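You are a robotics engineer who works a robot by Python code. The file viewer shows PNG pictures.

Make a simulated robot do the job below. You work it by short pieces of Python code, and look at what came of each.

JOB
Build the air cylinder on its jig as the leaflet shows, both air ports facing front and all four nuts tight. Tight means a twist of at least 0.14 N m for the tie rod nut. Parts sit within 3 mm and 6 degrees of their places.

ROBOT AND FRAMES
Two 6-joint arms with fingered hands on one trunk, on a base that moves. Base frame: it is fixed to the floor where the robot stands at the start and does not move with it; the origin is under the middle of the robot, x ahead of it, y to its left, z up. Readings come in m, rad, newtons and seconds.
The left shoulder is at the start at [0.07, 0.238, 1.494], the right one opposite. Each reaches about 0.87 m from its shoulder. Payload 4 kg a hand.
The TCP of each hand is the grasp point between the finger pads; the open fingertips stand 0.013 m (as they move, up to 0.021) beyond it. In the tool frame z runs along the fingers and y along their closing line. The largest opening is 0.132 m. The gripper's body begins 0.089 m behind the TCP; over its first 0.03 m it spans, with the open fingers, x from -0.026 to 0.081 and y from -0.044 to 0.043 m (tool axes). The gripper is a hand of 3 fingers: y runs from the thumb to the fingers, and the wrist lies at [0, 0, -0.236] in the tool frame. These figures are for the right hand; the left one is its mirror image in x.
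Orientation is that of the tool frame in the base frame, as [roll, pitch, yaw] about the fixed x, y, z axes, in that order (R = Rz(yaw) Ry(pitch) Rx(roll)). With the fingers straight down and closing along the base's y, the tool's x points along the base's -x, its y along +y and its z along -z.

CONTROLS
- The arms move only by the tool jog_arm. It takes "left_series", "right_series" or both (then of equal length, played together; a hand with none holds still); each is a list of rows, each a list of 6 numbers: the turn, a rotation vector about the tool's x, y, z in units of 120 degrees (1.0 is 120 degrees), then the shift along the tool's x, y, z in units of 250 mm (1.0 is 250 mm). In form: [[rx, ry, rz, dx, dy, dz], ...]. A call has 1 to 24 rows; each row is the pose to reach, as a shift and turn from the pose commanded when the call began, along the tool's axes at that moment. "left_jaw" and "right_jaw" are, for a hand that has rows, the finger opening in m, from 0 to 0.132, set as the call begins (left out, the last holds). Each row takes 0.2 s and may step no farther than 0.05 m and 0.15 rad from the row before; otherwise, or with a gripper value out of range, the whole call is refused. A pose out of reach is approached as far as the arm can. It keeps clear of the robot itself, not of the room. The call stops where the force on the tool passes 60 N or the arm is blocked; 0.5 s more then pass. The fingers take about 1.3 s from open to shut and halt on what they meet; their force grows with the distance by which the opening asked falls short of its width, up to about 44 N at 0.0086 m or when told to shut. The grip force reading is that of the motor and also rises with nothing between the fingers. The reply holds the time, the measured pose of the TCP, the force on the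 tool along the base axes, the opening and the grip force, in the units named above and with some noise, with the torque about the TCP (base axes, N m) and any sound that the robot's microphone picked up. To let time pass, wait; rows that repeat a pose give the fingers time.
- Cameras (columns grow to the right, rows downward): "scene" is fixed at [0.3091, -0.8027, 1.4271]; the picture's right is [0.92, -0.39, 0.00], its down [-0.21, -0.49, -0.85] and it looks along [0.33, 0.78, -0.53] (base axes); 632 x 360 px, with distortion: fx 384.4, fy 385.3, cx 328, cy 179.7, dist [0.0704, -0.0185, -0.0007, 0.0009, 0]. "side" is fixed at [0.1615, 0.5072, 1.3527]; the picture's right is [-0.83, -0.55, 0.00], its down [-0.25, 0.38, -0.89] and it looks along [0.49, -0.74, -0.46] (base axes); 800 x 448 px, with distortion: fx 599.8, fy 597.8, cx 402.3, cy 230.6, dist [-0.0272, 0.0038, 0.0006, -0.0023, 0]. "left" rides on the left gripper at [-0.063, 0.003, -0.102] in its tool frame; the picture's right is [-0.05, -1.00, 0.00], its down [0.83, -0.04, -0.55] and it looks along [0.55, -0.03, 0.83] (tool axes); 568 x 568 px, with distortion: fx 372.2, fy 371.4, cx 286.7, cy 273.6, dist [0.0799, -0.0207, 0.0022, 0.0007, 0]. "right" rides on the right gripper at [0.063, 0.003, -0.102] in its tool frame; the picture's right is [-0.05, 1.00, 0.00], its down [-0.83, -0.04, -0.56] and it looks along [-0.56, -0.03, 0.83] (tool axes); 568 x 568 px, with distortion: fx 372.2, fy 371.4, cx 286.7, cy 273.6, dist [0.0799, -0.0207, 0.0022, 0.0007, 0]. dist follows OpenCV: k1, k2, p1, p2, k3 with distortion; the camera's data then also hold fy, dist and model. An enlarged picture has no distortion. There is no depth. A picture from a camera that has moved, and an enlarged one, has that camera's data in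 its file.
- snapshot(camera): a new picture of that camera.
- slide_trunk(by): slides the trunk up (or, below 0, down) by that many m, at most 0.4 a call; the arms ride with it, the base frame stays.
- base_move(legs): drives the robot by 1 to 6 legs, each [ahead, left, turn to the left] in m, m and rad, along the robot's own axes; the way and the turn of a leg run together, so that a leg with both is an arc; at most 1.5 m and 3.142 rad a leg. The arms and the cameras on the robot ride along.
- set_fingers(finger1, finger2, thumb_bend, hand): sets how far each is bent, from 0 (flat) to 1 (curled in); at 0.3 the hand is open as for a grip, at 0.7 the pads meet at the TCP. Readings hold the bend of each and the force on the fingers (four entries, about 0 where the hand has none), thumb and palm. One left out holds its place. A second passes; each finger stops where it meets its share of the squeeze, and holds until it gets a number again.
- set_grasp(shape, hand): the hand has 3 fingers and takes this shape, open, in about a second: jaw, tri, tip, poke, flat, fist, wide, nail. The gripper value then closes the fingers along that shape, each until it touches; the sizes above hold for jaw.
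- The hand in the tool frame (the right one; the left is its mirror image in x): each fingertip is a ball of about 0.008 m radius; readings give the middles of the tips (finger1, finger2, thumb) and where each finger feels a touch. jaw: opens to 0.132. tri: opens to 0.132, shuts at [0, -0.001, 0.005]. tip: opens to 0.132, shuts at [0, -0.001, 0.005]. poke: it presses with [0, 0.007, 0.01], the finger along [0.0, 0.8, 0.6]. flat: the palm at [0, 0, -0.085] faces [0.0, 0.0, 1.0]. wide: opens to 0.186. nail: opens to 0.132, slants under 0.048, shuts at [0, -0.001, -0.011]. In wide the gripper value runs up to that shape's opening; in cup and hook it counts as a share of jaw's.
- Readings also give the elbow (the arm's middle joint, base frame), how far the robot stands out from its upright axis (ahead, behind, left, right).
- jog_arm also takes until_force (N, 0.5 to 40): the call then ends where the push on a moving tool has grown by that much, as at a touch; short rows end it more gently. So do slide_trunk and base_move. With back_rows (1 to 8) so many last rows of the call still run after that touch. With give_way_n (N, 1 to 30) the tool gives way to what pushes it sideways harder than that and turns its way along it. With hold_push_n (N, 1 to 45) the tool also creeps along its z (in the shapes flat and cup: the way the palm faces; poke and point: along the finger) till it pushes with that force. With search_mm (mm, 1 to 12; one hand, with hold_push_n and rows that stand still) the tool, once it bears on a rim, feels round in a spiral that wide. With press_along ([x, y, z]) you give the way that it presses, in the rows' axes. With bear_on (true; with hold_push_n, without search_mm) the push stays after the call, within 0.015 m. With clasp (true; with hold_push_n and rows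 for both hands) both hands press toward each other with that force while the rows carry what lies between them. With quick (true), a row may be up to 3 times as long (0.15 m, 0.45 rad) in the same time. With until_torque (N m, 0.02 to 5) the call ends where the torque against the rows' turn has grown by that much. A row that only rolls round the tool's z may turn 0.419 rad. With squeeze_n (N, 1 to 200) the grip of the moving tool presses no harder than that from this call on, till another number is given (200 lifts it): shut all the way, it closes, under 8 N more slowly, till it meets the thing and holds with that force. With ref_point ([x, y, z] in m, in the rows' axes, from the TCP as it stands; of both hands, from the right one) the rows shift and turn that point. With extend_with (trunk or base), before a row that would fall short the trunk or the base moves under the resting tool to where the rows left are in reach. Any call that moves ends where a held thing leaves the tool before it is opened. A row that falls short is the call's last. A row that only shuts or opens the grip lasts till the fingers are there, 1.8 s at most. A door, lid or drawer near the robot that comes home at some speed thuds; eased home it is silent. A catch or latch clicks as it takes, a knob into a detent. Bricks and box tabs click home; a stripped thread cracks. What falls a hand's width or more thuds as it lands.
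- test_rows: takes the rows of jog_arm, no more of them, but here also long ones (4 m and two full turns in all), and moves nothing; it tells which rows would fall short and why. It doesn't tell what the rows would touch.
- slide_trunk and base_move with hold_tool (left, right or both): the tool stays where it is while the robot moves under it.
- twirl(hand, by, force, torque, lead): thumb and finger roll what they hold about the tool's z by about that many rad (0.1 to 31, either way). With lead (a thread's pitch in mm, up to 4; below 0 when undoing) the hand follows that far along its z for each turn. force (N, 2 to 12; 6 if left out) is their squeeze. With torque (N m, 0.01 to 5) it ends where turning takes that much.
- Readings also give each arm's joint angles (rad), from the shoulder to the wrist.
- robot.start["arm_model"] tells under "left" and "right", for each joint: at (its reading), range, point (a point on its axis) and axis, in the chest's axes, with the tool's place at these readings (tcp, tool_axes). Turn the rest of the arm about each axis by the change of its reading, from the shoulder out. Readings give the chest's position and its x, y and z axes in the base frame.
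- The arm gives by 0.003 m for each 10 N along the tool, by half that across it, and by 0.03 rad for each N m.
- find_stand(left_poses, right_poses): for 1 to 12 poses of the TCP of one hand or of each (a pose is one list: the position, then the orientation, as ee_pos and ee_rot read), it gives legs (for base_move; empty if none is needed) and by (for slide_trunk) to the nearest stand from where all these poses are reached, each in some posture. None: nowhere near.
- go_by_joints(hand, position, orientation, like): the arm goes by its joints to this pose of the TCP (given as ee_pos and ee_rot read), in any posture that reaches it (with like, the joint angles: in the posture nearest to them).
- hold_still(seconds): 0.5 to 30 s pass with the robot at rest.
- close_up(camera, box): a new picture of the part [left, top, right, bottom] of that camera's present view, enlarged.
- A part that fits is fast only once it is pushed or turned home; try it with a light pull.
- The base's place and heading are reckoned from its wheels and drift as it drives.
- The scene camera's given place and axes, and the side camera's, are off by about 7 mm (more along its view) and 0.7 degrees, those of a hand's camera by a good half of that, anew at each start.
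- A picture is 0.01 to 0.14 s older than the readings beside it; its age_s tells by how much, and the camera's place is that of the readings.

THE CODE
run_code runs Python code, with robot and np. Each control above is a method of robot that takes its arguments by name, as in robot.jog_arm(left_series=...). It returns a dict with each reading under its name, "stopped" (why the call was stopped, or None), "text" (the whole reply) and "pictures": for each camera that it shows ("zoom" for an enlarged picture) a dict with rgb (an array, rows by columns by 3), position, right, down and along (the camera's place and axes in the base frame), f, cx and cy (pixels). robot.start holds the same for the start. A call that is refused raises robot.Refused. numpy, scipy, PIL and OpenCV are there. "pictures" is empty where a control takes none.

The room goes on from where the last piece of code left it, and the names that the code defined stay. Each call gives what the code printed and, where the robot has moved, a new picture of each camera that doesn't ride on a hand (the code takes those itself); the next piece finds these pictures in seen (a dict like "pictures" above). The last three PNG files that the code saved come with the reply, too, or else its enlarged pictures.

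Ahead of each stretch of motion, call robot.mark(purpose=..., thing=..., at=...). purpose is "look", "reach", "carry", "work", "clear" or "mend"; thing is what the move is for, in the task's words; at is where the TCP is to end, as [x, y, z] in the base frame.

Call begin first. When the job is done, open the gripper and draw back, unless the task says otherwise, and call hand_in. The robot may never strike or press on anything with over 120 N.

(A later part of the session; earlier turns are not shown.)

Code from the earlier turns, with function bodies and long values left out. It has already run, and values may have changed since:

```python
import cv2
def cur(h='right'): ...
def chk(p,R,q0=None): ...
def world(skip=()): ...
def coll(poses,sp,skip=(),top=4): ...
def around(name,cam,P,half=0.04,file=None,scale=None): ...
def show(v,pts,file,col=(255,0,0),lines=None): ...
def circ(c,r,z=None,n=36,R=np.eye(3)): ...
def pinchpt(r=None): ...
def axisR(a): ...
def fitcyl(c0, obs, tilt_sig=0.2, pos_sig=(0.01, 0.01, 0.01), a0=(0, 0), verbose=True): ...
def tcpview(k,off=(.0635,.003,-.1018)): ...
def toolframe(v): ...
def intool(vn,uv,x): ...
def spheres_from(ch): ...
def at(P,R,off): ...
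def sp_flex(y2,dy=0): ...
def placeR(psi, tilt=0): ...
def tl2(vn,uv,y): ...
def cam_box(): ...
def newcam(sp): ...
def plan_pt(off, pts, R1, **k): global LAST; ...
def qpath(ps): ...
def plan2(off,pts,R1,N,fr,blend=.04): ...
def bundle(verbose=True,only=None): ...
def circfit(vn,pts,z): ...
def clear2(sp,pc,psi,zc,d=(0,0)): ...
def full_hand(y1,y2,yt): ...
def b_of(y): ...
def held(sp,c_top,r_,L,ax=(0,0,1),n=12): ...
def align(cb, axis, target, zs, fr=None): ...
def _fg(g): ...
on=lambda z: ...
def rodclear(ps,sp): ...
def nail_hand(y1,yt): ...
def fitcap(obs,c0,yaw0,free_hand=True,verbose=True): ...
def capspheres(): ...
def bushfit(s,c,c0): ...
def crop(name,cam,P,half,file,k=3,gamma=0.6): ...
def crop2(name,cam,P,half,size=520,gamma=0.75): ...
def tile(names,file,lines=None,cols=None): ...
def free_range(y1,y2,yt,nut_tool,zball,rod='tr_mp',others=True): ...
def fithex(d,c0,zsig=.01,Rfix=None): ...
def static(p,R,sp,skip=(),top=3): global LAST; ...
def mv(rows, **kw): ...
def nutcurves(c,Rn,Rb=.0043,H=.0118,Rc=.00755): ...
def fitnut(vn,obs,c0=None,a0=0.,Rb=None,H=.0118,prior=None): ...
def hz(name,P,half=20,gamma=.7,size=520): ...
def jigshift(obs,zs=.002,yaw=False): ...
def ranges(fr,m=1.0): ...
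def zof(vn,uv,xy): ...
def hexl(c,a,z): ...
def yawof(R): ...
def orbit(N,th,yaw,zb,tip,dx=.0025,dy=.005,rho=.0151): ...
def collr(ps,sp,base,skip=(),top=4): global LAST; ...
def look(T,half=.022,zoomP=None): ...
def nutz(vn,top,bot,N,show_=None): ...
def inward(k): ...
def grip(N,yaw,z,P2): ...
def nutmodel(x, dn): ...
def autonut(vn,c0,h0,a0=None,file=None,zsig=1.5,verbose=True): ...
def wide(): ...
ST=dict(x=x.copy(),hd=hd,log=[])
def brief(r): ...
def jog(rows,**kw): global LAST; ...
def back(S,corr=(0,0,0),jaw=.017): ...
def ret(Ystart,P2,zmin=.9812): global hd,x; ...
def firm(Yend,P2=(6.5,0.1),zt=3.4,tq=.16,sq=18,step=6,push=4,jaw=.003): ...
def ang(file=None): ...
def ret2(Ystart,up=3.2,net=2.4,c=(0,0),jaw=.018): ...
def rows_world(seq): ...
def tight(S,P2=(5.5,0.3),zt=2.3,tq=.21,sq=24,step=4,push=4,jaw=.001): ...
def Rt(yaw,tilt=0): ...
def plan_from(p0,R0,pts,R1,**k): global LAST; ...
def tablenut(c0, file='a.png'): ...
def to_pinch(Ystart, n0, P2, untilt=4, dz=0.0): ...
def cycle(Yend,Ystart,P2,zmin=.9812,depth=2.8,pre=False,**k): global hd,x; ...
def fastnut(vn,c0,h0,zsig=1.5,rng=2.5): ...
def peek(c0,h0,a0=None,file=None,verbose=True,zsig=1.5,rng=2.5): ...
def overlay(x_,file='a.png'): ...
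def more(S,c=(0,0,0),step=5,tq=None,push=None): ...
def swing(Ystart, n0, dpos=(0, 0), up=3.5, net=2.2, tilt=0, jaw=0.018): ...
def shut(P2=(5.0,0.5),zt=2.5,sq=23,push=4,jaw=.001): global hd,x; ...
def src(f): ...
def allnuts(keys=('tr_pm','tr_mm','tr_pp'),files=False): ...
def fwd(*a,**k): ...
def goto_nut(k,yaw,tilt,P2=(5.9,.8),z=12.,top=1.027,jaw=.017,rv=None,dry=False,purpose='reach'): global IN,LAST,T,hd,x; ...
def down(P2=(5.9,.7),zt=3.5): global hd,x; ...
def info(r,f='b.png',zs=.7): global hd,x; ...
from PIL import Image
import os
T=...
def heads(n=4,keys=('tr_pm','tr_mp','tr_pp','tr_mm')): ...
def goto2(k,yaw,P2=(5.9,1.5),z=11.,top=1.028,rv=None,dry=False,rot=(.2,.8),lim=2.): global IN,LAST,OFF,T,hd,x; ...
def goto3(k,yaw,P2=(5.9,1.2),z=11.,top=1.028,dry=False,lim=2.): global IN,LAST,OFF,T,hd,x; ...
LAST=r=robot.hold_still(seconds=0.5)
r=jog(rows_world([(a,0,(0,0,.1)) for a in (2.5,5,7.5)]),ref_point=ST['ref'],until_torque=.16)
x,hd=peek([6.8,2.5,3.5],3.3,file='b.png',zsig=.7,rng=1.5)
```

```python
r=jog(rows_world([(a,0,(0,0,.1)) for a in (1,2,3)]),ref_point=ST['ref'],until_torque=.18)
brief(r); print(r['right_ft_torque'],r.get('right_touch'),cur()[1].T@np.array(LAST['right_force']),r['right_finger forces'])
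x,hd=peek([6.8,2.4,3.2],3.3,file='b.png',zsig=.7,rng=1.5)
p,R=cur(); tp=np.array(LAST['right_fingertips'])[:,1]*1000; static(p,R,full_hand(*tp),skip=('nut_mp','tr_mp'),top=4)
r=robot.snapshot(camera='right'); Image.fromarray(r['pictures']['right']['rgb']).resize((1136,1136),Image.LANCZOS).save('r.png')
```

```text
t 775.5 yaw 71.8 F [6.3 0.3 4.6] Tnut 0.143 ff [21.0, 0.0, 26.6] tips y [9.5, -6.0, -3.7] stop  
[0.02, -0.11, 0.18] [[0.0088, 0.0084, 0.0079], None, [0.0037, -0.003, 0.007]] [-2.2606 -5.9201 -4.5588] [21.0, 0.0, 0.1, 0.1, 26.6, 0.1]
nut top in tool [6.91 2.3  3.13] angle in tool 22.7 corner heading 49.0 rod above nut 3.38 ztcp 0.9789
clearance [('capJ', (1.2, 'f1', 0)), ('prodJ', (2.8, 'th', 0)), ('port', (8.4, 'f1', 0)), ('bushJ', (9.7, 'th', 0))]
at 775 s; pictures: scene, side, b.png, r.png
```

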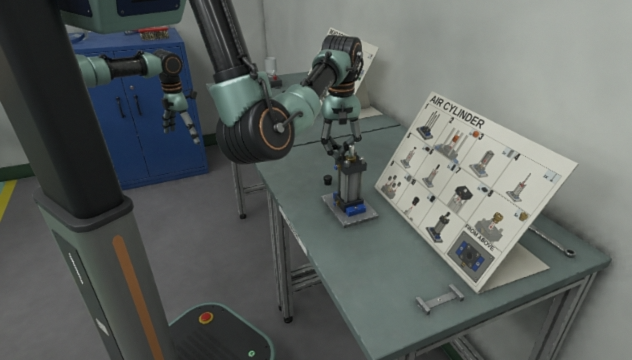

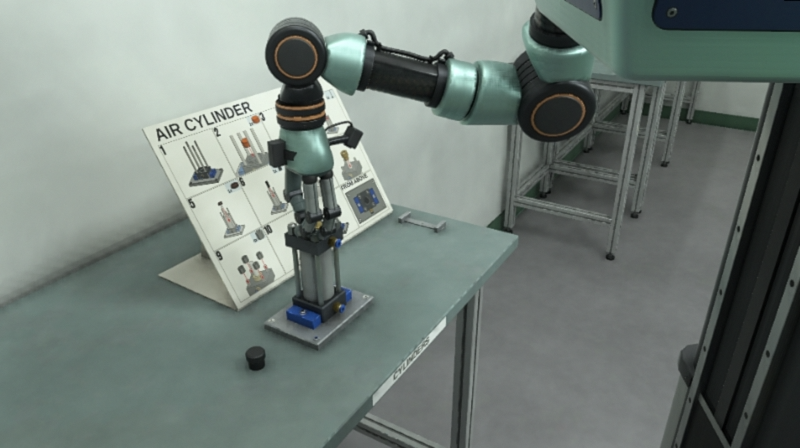

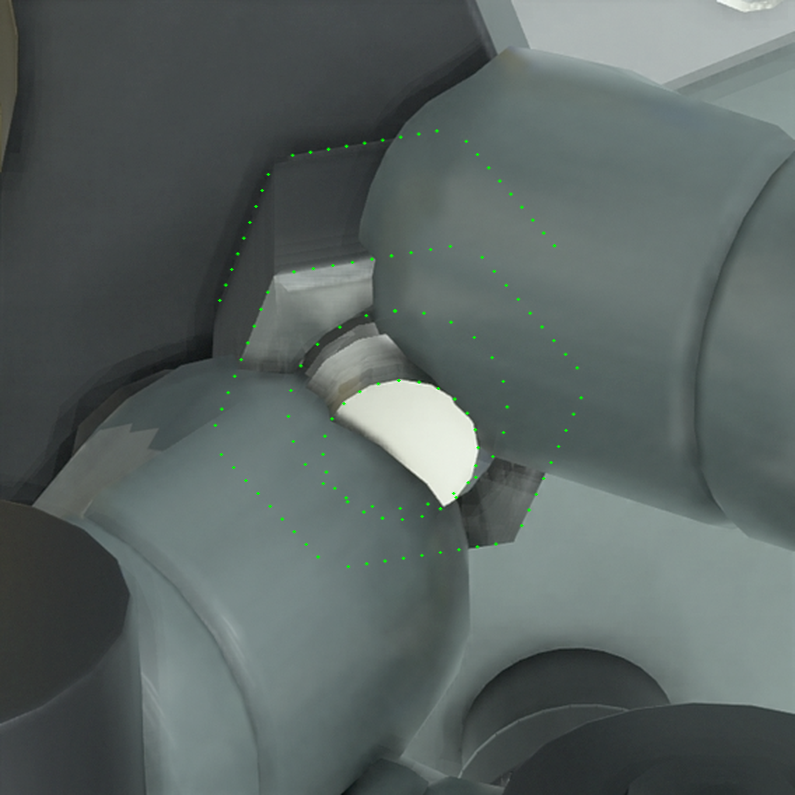

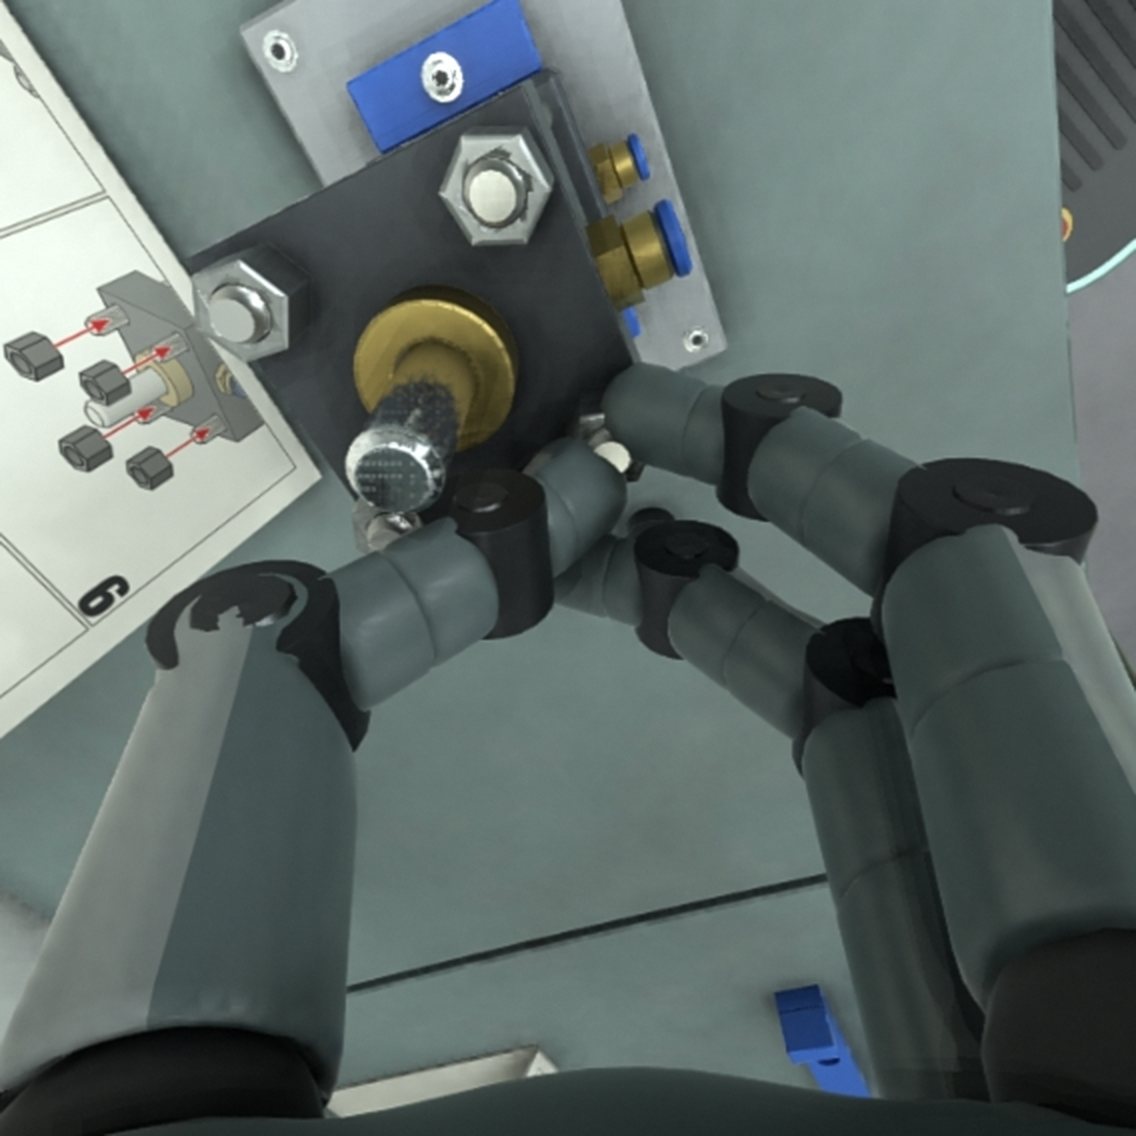

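```python
r=jog(rows_world([(a,0,(0,0,0)) for a in (1,2)]),ref_point=ST['ref'],until_torque=.14)
brief(r); print(r['right_ft_torque'],r.get('right_touch'),cur()[1].T@np.array(LAST['right_force']),r['right_finger forces'])
x,hd=peek([6.8,2.4,3.2],3.3,file='b.png',zsig=.7,rng=1.5)
```

```text
t 776.1 yaw 69.7 F [4.2 1.6 4.3] Tnut 0.152 ff [22.6, 0.1, 26.5] tips y [9.5, -6.0, -3.7] stop  
[-0.04, -0.09, 0.17] [[0.0091, 0.0089, 0.0085], None, [0.0033, -0.0029, 0.0082]] [-2.9832 -3.4167 -4.2564] [22.6, 0.1, 0.0, 0.0, 26.5, 0.0]
nut top in tool [6.87 2.32 3.05] angle in tool 22.5 corner heading 47.1 rod above nut 3.42 ztcp 0.9788
at 776 s; pictures: scene, side, b.png
```

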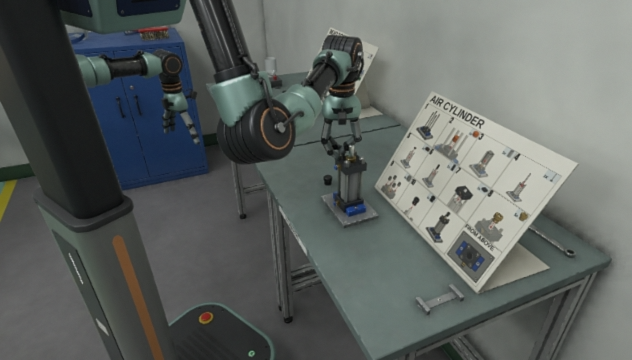

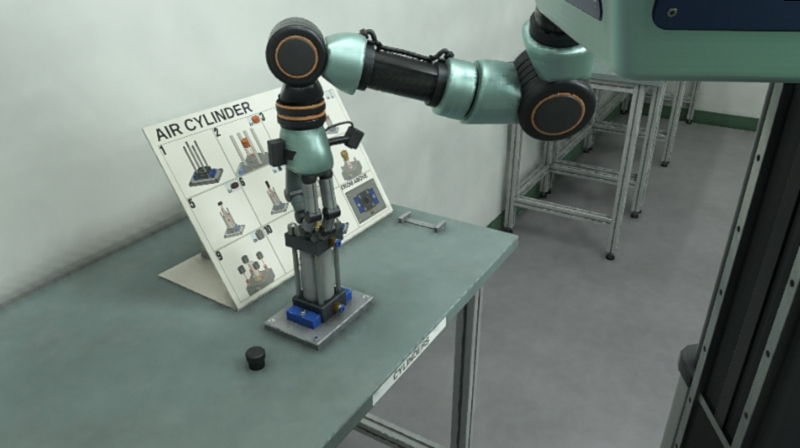

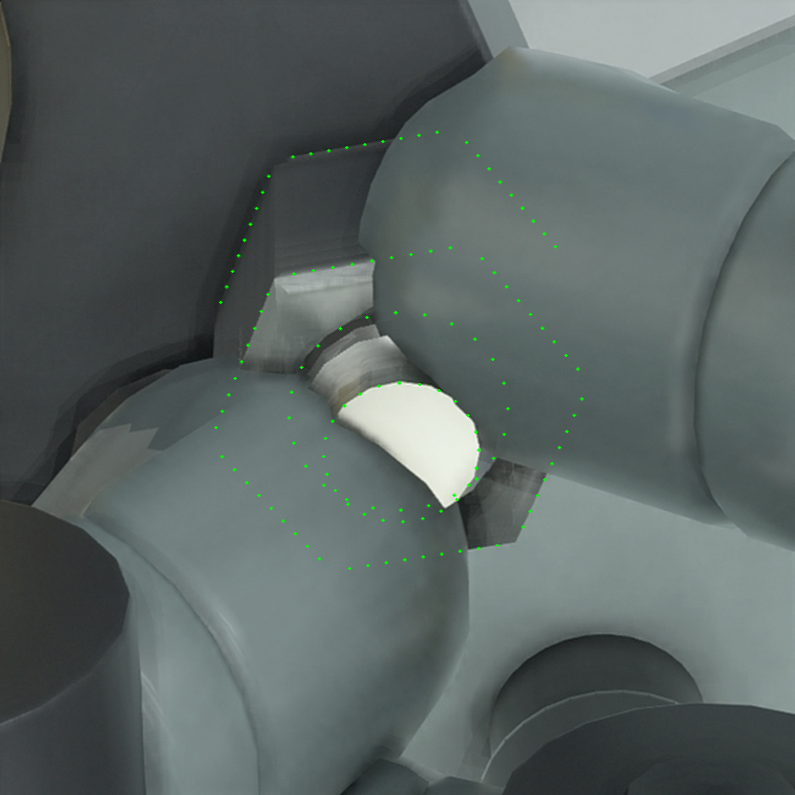

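```python
p,R=cur()
robot.mark(purpose='clear',thing='tie rod nut',at=[float(p[0]),float(p[1]),float(p[2]+.01)])
r=jog(rows_world([(-1,0,(0,.2,-.5)),(-3,0,(-.3,.5,-2)),(-8,0,(-.5,.8,-6)),(-14,0,(-.5,.8,-10))]),jaw=.016,squeeze_n=14,ref_point=ST['ref'])
brief(r); print(r.get('right_touch'))
LAST=robot.hold_still(seconds=.5)
p,R=cur(); c0=R.T@(T-[0,0,.0033]-p)*1000; print(c0); x,hd=peek(c0-[0,1.5,0],3.3,file='a.png',zsig=.7,rng=3); OFF=x[:3]-c0
print(allnuts(('tr_mm','tr_pp','tr_pm')))
```

```text
t 778.2 yaw 83.6 F [-0.1 -0.8 -1. ] Tnut -0.012 ff [0.1, 0.0, 0.0] tips y [16.2, 14.0, -17.0] stop  
None
[ 6.9793  0.4809 11.2258]
nut top in tool [ 7.22 -0.64 11.3 ] angle in tool 38.5 corner heading 45.0 rod above nut 3.22 ztcp 0.9873
[('tr_mm', np.float64(40.0), np.float64(3.02), [0.0, 0.0, -0.1]), ('tr_pp', np.float64(7.0), np.float64(3.24), [0.7, 0.6, -1.8]), ('tr_pm', np.float64(57.2), np.float64(3.18), [-0.2, 0.0, -0.4])]
at 779 s; pictures: scene, side, a.png
```

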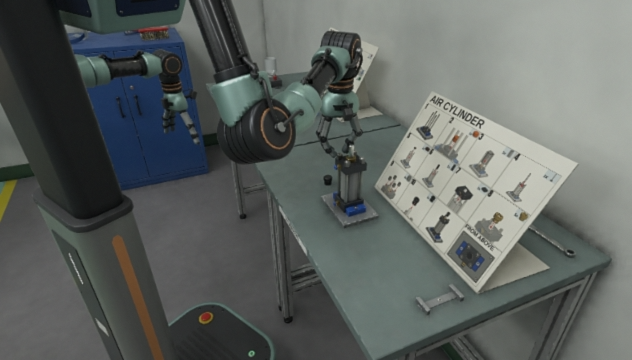

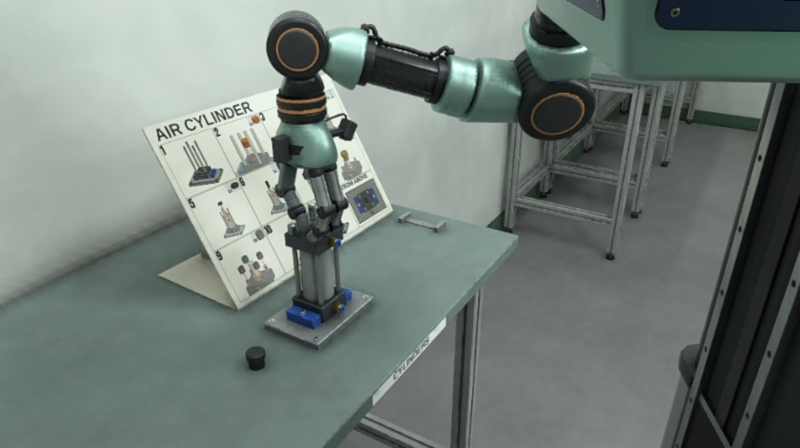

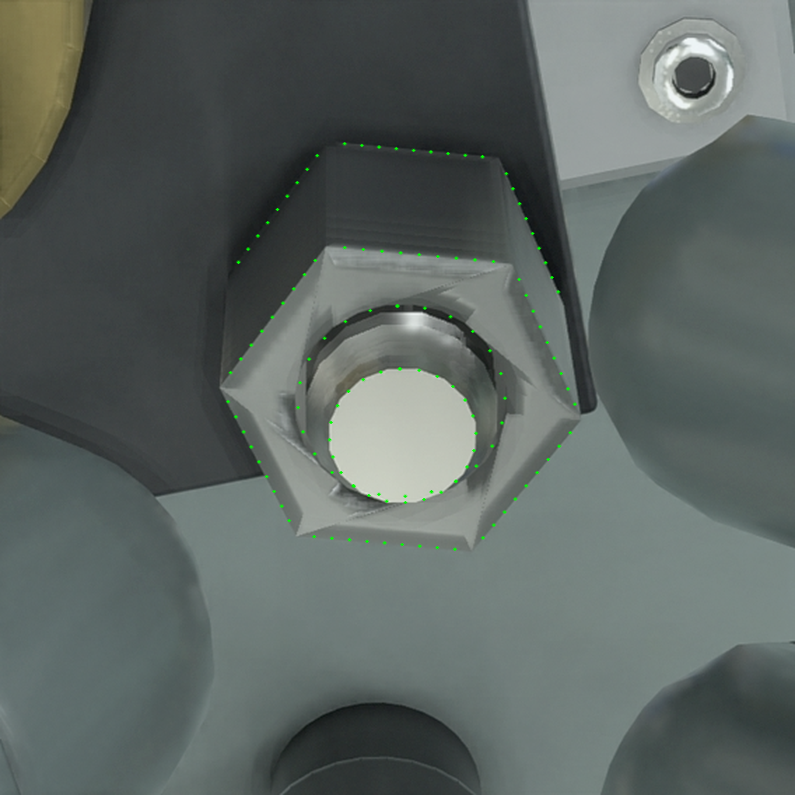

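```python
import glob
fs=sorted(glob.glob('*.png'),key=os.path.getmtime); print(len(fs),os.getcwd(),fs[-12:])
side=[]
for f in fs:
    try:
        im=Image.open(f)
        if im.size==(800,448): side.append((f,{k:str(v)[:200] for k,v in im.info.items()}))
    except Exception as e: pass
print(len(side)); print(side[-3:])
```

```text
8 /workdir/runs/start0 ['sE.png', 'cE.png', 's.png', 'c.png', 'all.png', 'r.png', 'b.png', 'a.png']
1
[('s.png', {})]
at 779 s; pictures: none, as the robot has not moved
```

```python
old=np.array(Image.open('s.png').convert('RGB')).astype('float32'); Image.open('s.png').save('s703.png'); S703=old.copy()
ims=[np.array(robot.close_up(camera='side',box=[265,190,385,270])['pictures']['zoom']['rgb']).astype('float32') for i in range(3)]
new=np.mean(ims,0)
def shift(a,b,box):
    x0,y0,x1,y1=box; A=cv2.GaussianBlur(a.mean(2),(0,0),1.)[y0:y1,x0:x1]; B=cv2.GaussianBlur(b.mean(2),(0,0),1.)[y0:y1,x0:x1]
    W=np.eye(2,3,dtype='float32')
    try: cc,W=cv2.findTransformECC(A,B,W,cv2.MOTION_TRANSLATION,(3,200,1e-6),None,1); return W[:,2].round(2),round(cc,3)
    except Exception as e: return None
for n,b in dict(leaf1=(20,180,130,300),leaf2=(0,330,120,440),cap_left=(160,290,230,345),cap_front=(320,325,410,385),port=(420,262,500,335),cap_right=(470,230,520,300),nut_pp=(180,170,255,255),tube=(235,340,330,440),rod=(335,385,390,445)).items(): print(n,shift(old,new,b))
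Image.fromarray(np.vstack([old,new]).astype('uint8')).save('cmp.png')
```

```text
leaf1 (array([ 0.01, -0.03], dtype=float32), 0.997)
leaf2 (array([-0.01,  0.  ], dtype=float32), 0.998)
cap_left (array([ 0.68, -2.22], dtype=float32), 0.998)
cap_front (array([-0.23, -1.32], dtype=float32), 0.99)
port (array([-0.1 , -0.61], dtype=float32), 0.981)
cap_right (array([ 0.72, -0.37], dtype=float32), 0.994)
nut_pp (array([-0.8 ,  0.29], dtype=float32), 0.832)
tube (array([-0.21, -0.4 ], dtype=float32), 0.99)
rod (array([-0.2 , -0.73], dtype=float32), 0.988)
at 779 s; pictures: s703.png, cmp.png
```

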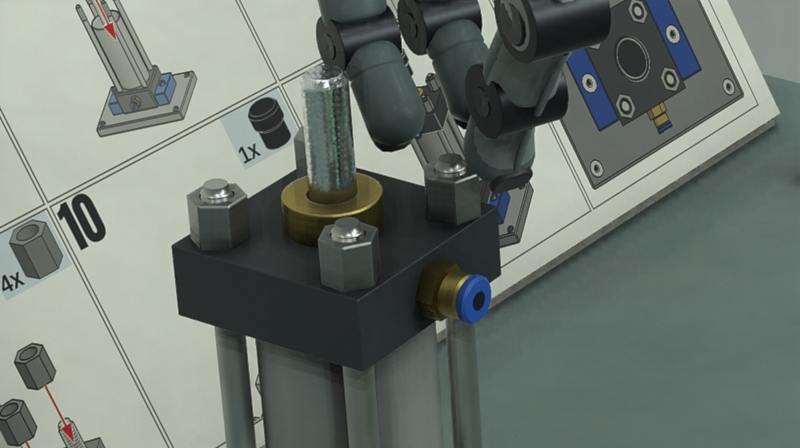

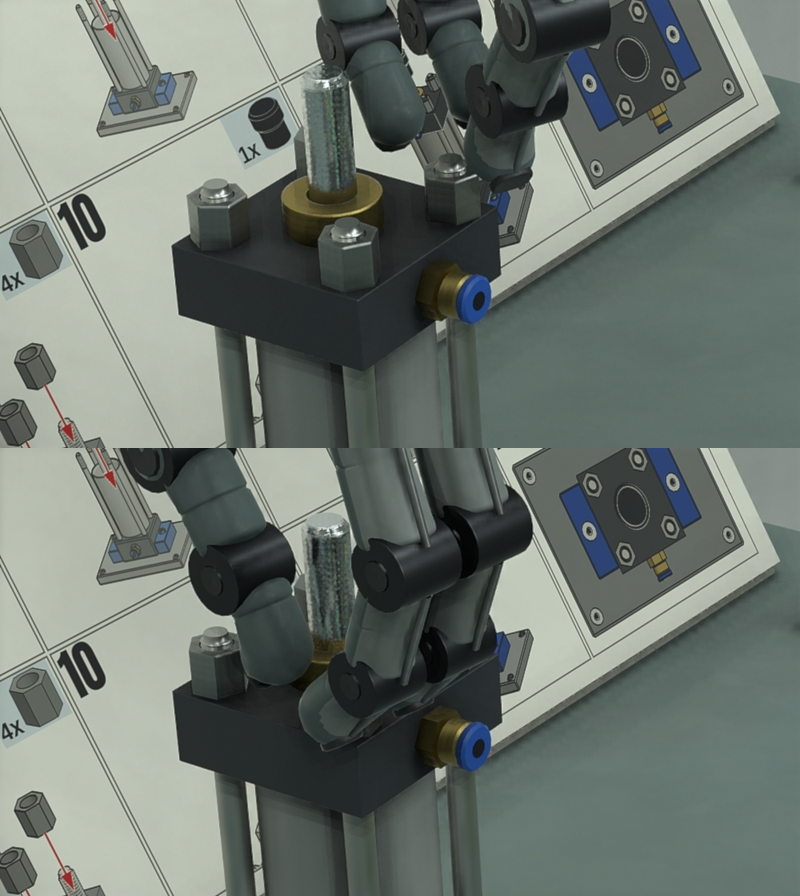

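```python
def seat(P2=(5.8,0.3),zt=4.2):
    global x,hd,LAST
    p,R=cur(); c0=R.T@(T-[0,0,.0033]-p)*1000; x[2]=(x[2]+c0[2])/2
    down(P2=P2,zt=zt)
    p,R=cur(); c0=R.T@(T-[0,0,.0033]-p)*1000; dz=(x[2]+c0[2])/2-zt
    r=jog([(0,0,0,x[0]-P2[0],x[1]-P2[1],dz)]*4,jaw=.005,squeeze_n=12)
    x[:3]=[P2[0]+.4,P2[1],zt]; ST['ref']=[.0058,.0005,.005]; info(r,zs=.6); print(r['right_opening']); return r
def firm(c=(.2,.1,.8)):
    global x,hd
    r=jog([(0,0,0,*c)]*5,jaw=.001,squeeze_n=22,hold_push_n=4)
    brief(r); print('   ',r['right_ft_torque'],r.get('right_touch'),cur()[1].T@np.array(LAST['right_force']))
    x,hd=peek([6.8,2.2,3.6],3.3,file='a.png',zsig=.7,rng=1.5); ST['ref']=[.007,.002,.005]
    return 6.2<x[0]<7.8 and min(r['right_finger forces'][0],r['right_finger forces'][4])>8 and not r.get('heard')
def twist(A,tq,c=(0,0,.1)):
    global x,hd
    r=jog(rows_world([(a,0,(c[0]*a/A[-1],c[1]*a/A[-1],c[2])) for a in A]),ref_point=ST['ref'],until_torque=tq)
    Tn=brief(r); print('   ',r['right_ft_torque'],r.get('right_touch'),cur()[1].T@np.array(LAST['right_force']))
    x,hd=peek(x[:3],3.3,file='b.png',zsig=.7,rng=1.5); return Tn
if goto3('tr_pm',-30,z=12): r=seat()
```

```text
19
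clearance [('nut_pm', (3.9, 'f1', 18)), ('tr_pm', (5.5, 'th', 18)), ('nut_mp', (6.3, 'f1', 0)), ('tr_mp', (7.1, 'f1', 0)), ('bushJ', (7.1, 'f1', 18)), ('nut_pp', (9.2, 'f1', 18))]
q min [-0.18  0.44  0.    1.98  0.46 -1.95 -2.26  0.  ] max [-0.15  0.79  0.    2.18  0.8  -1.71 -0.17  0.  ] max step [0.02 0.04 0.   0.04 0.05 0.05 0.16 0.  ]
  t 782.8 yaw -30.2 F [-0.2 -0.5 -0.5] Tnut -0.004 ff [0.0, 0.0, 0.1] tips y [16.6, 16.0, -17.6] stop  
[ 7.1267  3.4956 11.1354]
nut top in tool [ 7.26  1.85 11.29] angle in tool 32.4 corner heading 57.2 rod above nut 3.22 ztcp 0.9873
  t 783.8 yaw -30.2 F [ 0.4 -0.1 -0.7] Tnut -0.028 ff [0.0, 0.0, 0.1] tips y [16.6, 16.0, -17.6] stop  
nut top in tool [ 5.25 -0.47  4.8 ] angle in tool 32.7 corner heading 57.1 rod above nut 3.2 ztcp 0.9808
  t 784.9 yaw -30.2 F [-0.7  0.2  0.1] Tnut 0.019 ff [2.7, 0.0, 2.1] tips y [11.7, 7.8, -12.3] stop  
   touch [[0.009, 0.006, 0.0054], None, [0.0031, -0.006, 0.0035]] T [0.04, 0.01, 0.02] gf 5.5 tips z [5.1, 2.6, 2.5]
nut top in tool [ 5.97 -0.2   3.75] angle in tool 32.8 corner heading 56.9 rod above nut 3.48 ztcp 0.9795
   by readings [6.7 1.3 4.3]
0.0107
at 785 s; pictures: scene, side, b.png
```

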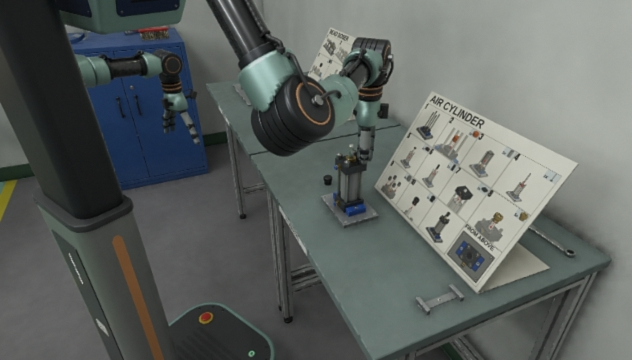

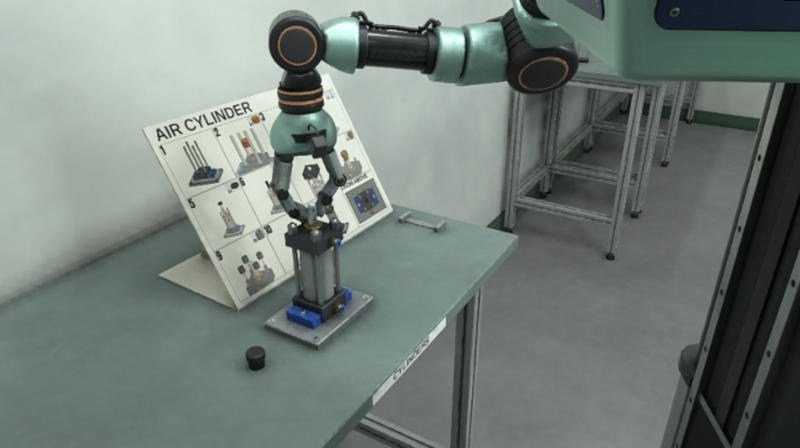

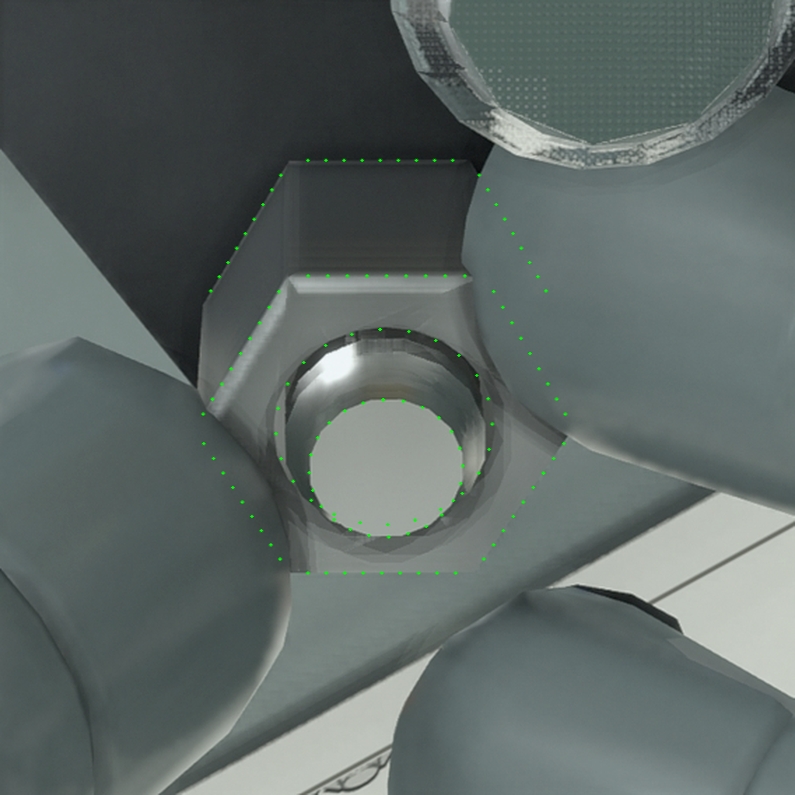

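```python
robot.mark(purpose='work',thing='tie rod nut',at=[float(v) for v in cur()[0]])
if firm((-.1,-.4,.9)): twist((5,10,15),.3,c=(-.3,0,.2))
```

```text
t 786.8 yaw -30.2 F [ 0.3 -2.9  6. ] Tnut 0.017 ff [9.5, 0.0, 15.6] tips y [9.0, -2.4, -5.3] stop  
    [0.02, 0.01, 0.03] [[0.0074, 0.0078, 0.0109], None, [0.0022, -0.0044, 0.0046]] [-1.7109 -2.3779 -5.9932]
nut top in tool [5.49 1.39 3.22] angle in tool 34.2 corner heading 55.6 rod above nut 3.52 ztcp 0.9789
at 787 s; pictures: scene, side, a.png
```

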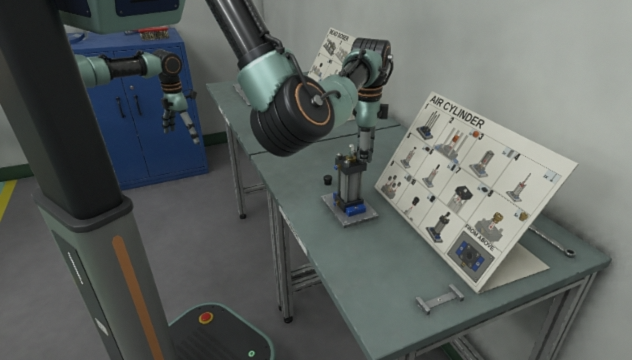

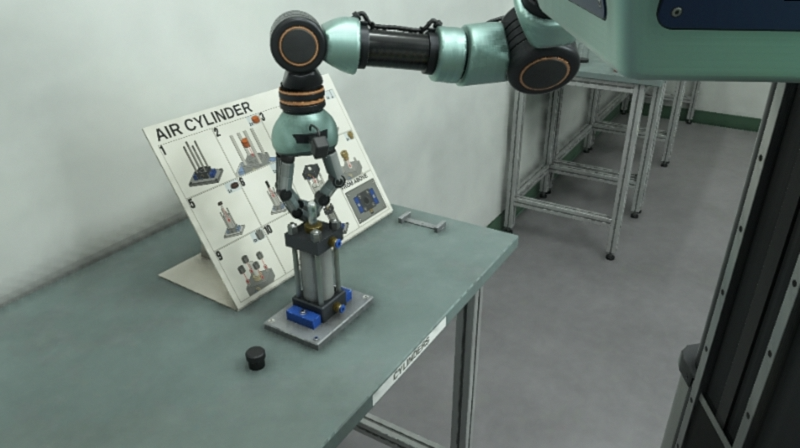

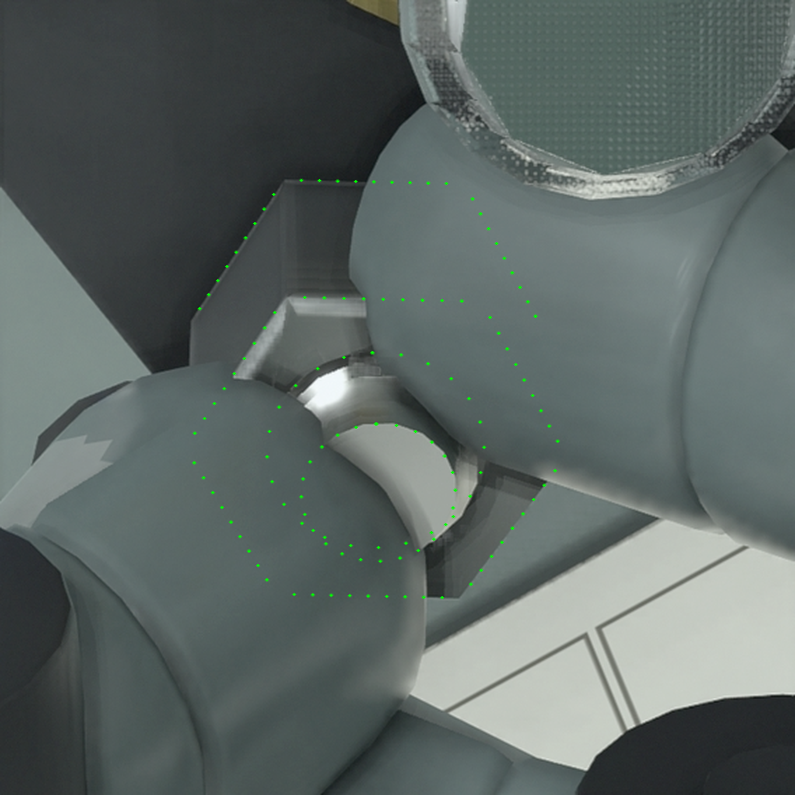

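```python
r=jog([(0,0,0,-1.2,0,0),(0,0,0,-1.4,0,0),(0,0,0,-1.4,0,0)])
brief(r); print('   ',r['right_ft_torque'],r.get('right_touch'),cur()[1].T@np.array(LAST['right_force']))
x,hd=peek([6.4,2.2,3.4],3.3,file='a.png',zsig=.7,rng=1.5)
```

```text
t 787.6 yaw -30.2 F [-0.6 -2.   7. ] Tnut -0.033 ff [11.8, 0.1, 18.1] tips y [10.3, -4.5, -4.7] stop  
    [0.03, -0.02, -0.02] [[0.0084, 0.0086, 0.0109], None, [0.0018, -0.0042, 0.0058]] [-0.4795 -2.0418 -6.9972]
nut top in tool [5.51 1.53 3.63] angle in tool 35.0 corner heading 54.9 rod above nut 3.52 ztcp 0.9793
at 788 s; pictures: scene, side, a.png
```

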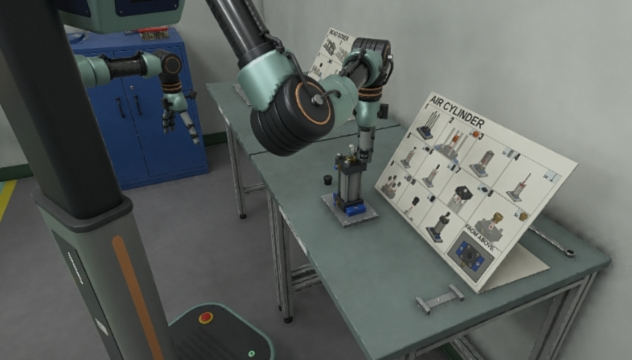

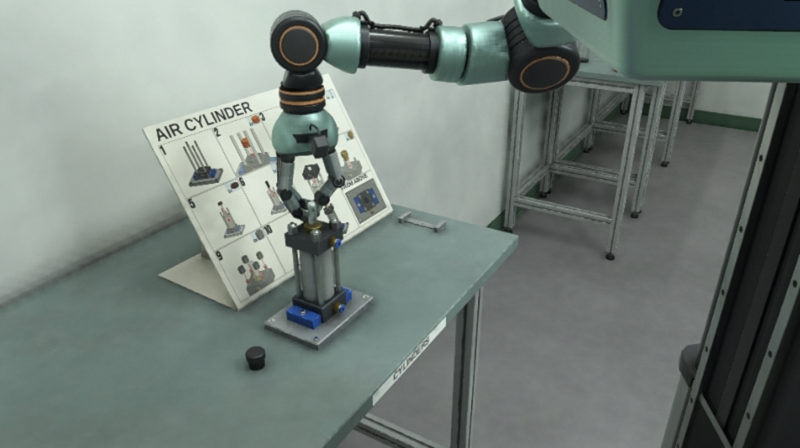

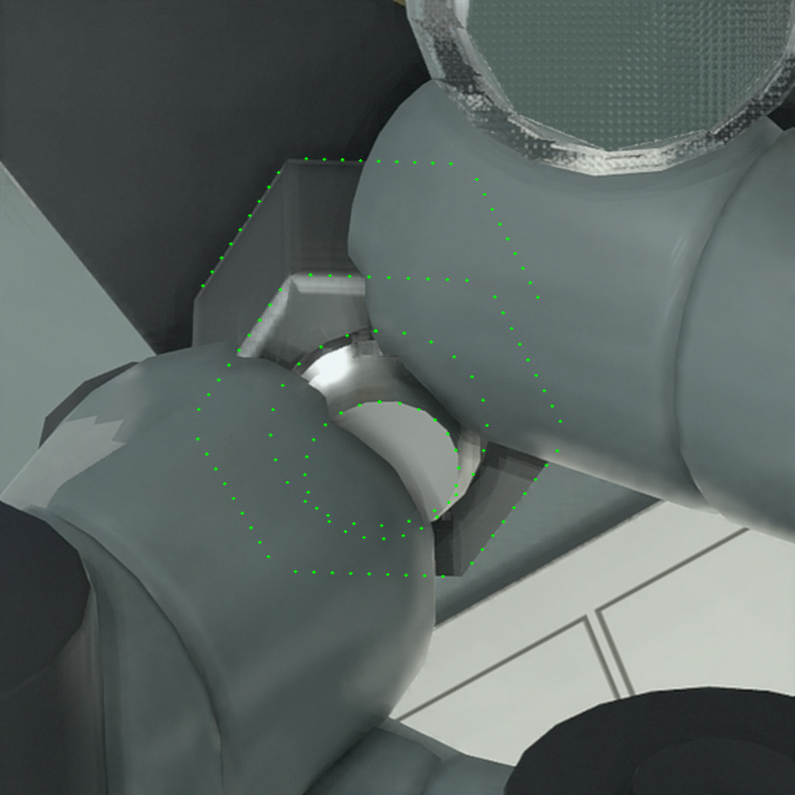

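```python
ST['ref']=[.006,.0015,.005]
twist((4,8,12),.3,c=(-2.0,0,0))
```

```text
t 788.6 yaw -41.6 F [-5.6 -1.4  5.8] Tnut -0.014 ff [12.1, 0.0, 11.1] tips y [8.5, -6.2, -3.1] stop  
    [0.0, 0.05, 0.02] [[0.0105, 0.0074, 0.0061], None, [0.002, -0.0024, 0.005]] [ 3.2788 -4.7759 -5.7793]
nut top in tool [7.21 1.34 3.92] angle in tool 23.7 corner heading 54.5 rod above nut 3.48 ztcp 0.9796
at 789 s; pictures: scene, side, b.png
```

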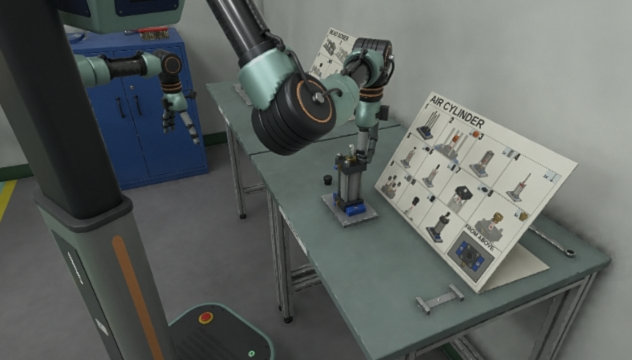

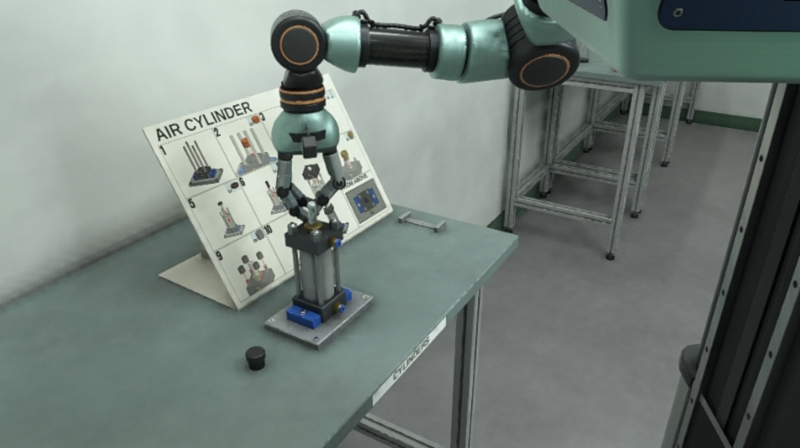

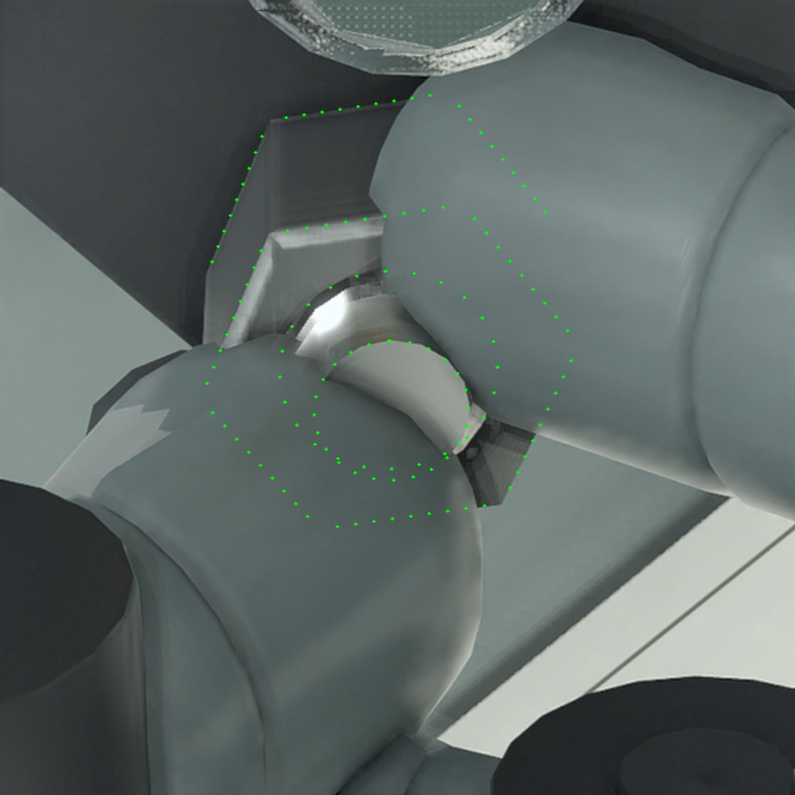

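```python
ST['ref']=[.007,.002,.005]
r=jog(rows_world([(1,0,(2.0,0,0)),(4,0,(2.5,0,0)),(7,0,(2.5,0,0))]),ref_point=ST['ref'],until_torque=.3)
brief(r); print('   ',r['right_ft_torque'],r.get('right_touch'),cur()[1].T@np.array(LAST['right_force']))
x,hd=peek([7,2.2,3.9],3.3,file='b.png',zsig=.7,rng=1.5)
```

```text
t 789.5 yaw -48.5 F [-1.9 -3.5  5.7] Tnut 0.296 ff [31.3, 0.0, 34.4] tips y [10.0, -7.2, -3.1] stop  
    [-0.01, 0.1, 0.32] [[0.0095, 0.0091, 0.0114], None, [0.0041, -0.0044, 0.0072]] [-1.3343 -3.7568 -5.697 ]
nut top in tool [6.92 1.8  3.75] angle in tool 19.1 corner heading 52.2 rod above nut 3.58 ztcp 0.9794
at 790 s; pictures: scene, side, b.png
```

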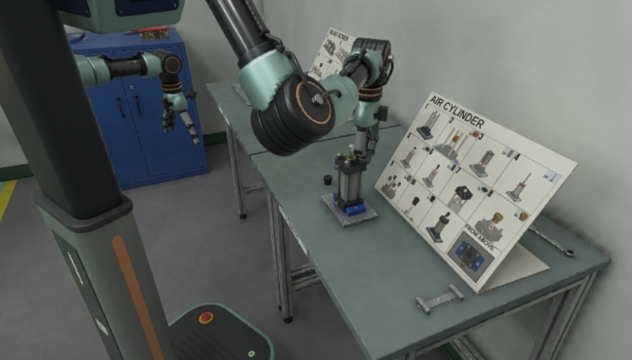

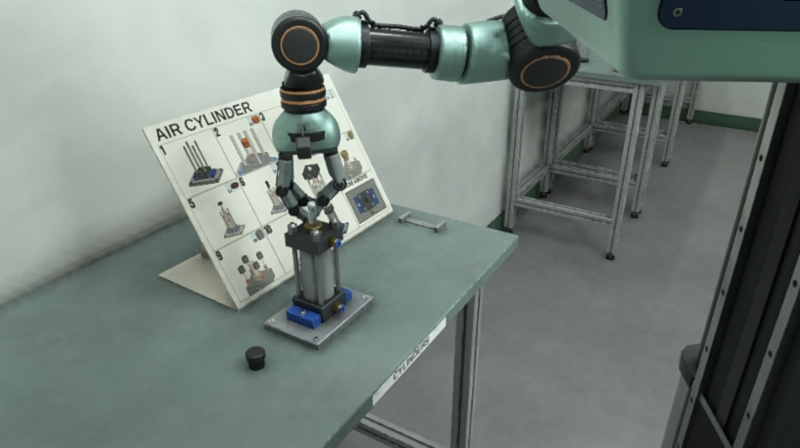

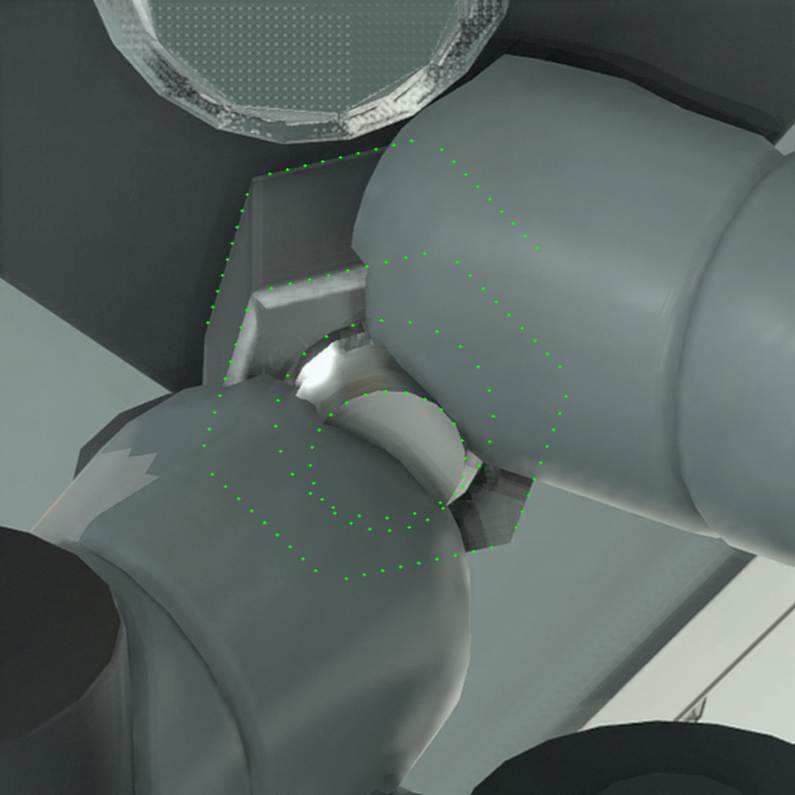

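```python
LAST=r=robot.hold_still(seconds=1.0)
brief(r); print('   ',r['right_ft_torque'],r.get('right_touch'),cur()[1].T@np.array(LAST['right_force']))
x,hd=peek([7,1.9,3.8],3.3,zsig=.7,rng=1.)
OFF=x[:3]-cur()[1].T@(T-[0,0,.0033]-cur()[0])*1000; print(allnuts(('tr_mm','tr_pp','tr_mp'))); x,hd=peek(x[:3],3.3,file='b.png',zsig=.7,rng=1.)
```

```text
t 790.5 yaw -48.5 F [-0.9 -4.   6.2] Tnut 0.251 ff [28.9, 0.0, 32.8] tips y [10.0, -7.2, -3.1] stop  
    [-0.02, 0.1, 0.27] [[0.0085, 0.0091, 0.0108], None, [0.0036, -0.0041, 0.0084]] [-2.3688 -3.3404 -6.2033]
nut top in tool [6.88 1.92 3.8 ] angle in tool 18.4 corner heading 52.9 rod above nut 3.52 ztcp 0.9795
[('tr_mm', np.float64(40.7), np.float64(3.42), [-0.3, -0.3, 0.7]), ('tr_pp', np.float64(7.6), np.float64(3.48), [-0.2, -0.1, 0.1]), ('tr_mp', np.float64(45.6), np.float64(3.92), [-0.3, -0.2, 0.3])]
nut top in tool [6.84 1.9  3.87] angle in tool 18.4 corner heading 53.0 rod above nut 3.5 ztcp 0.9796
at 791 s; pictures: scene, side, b.png
```

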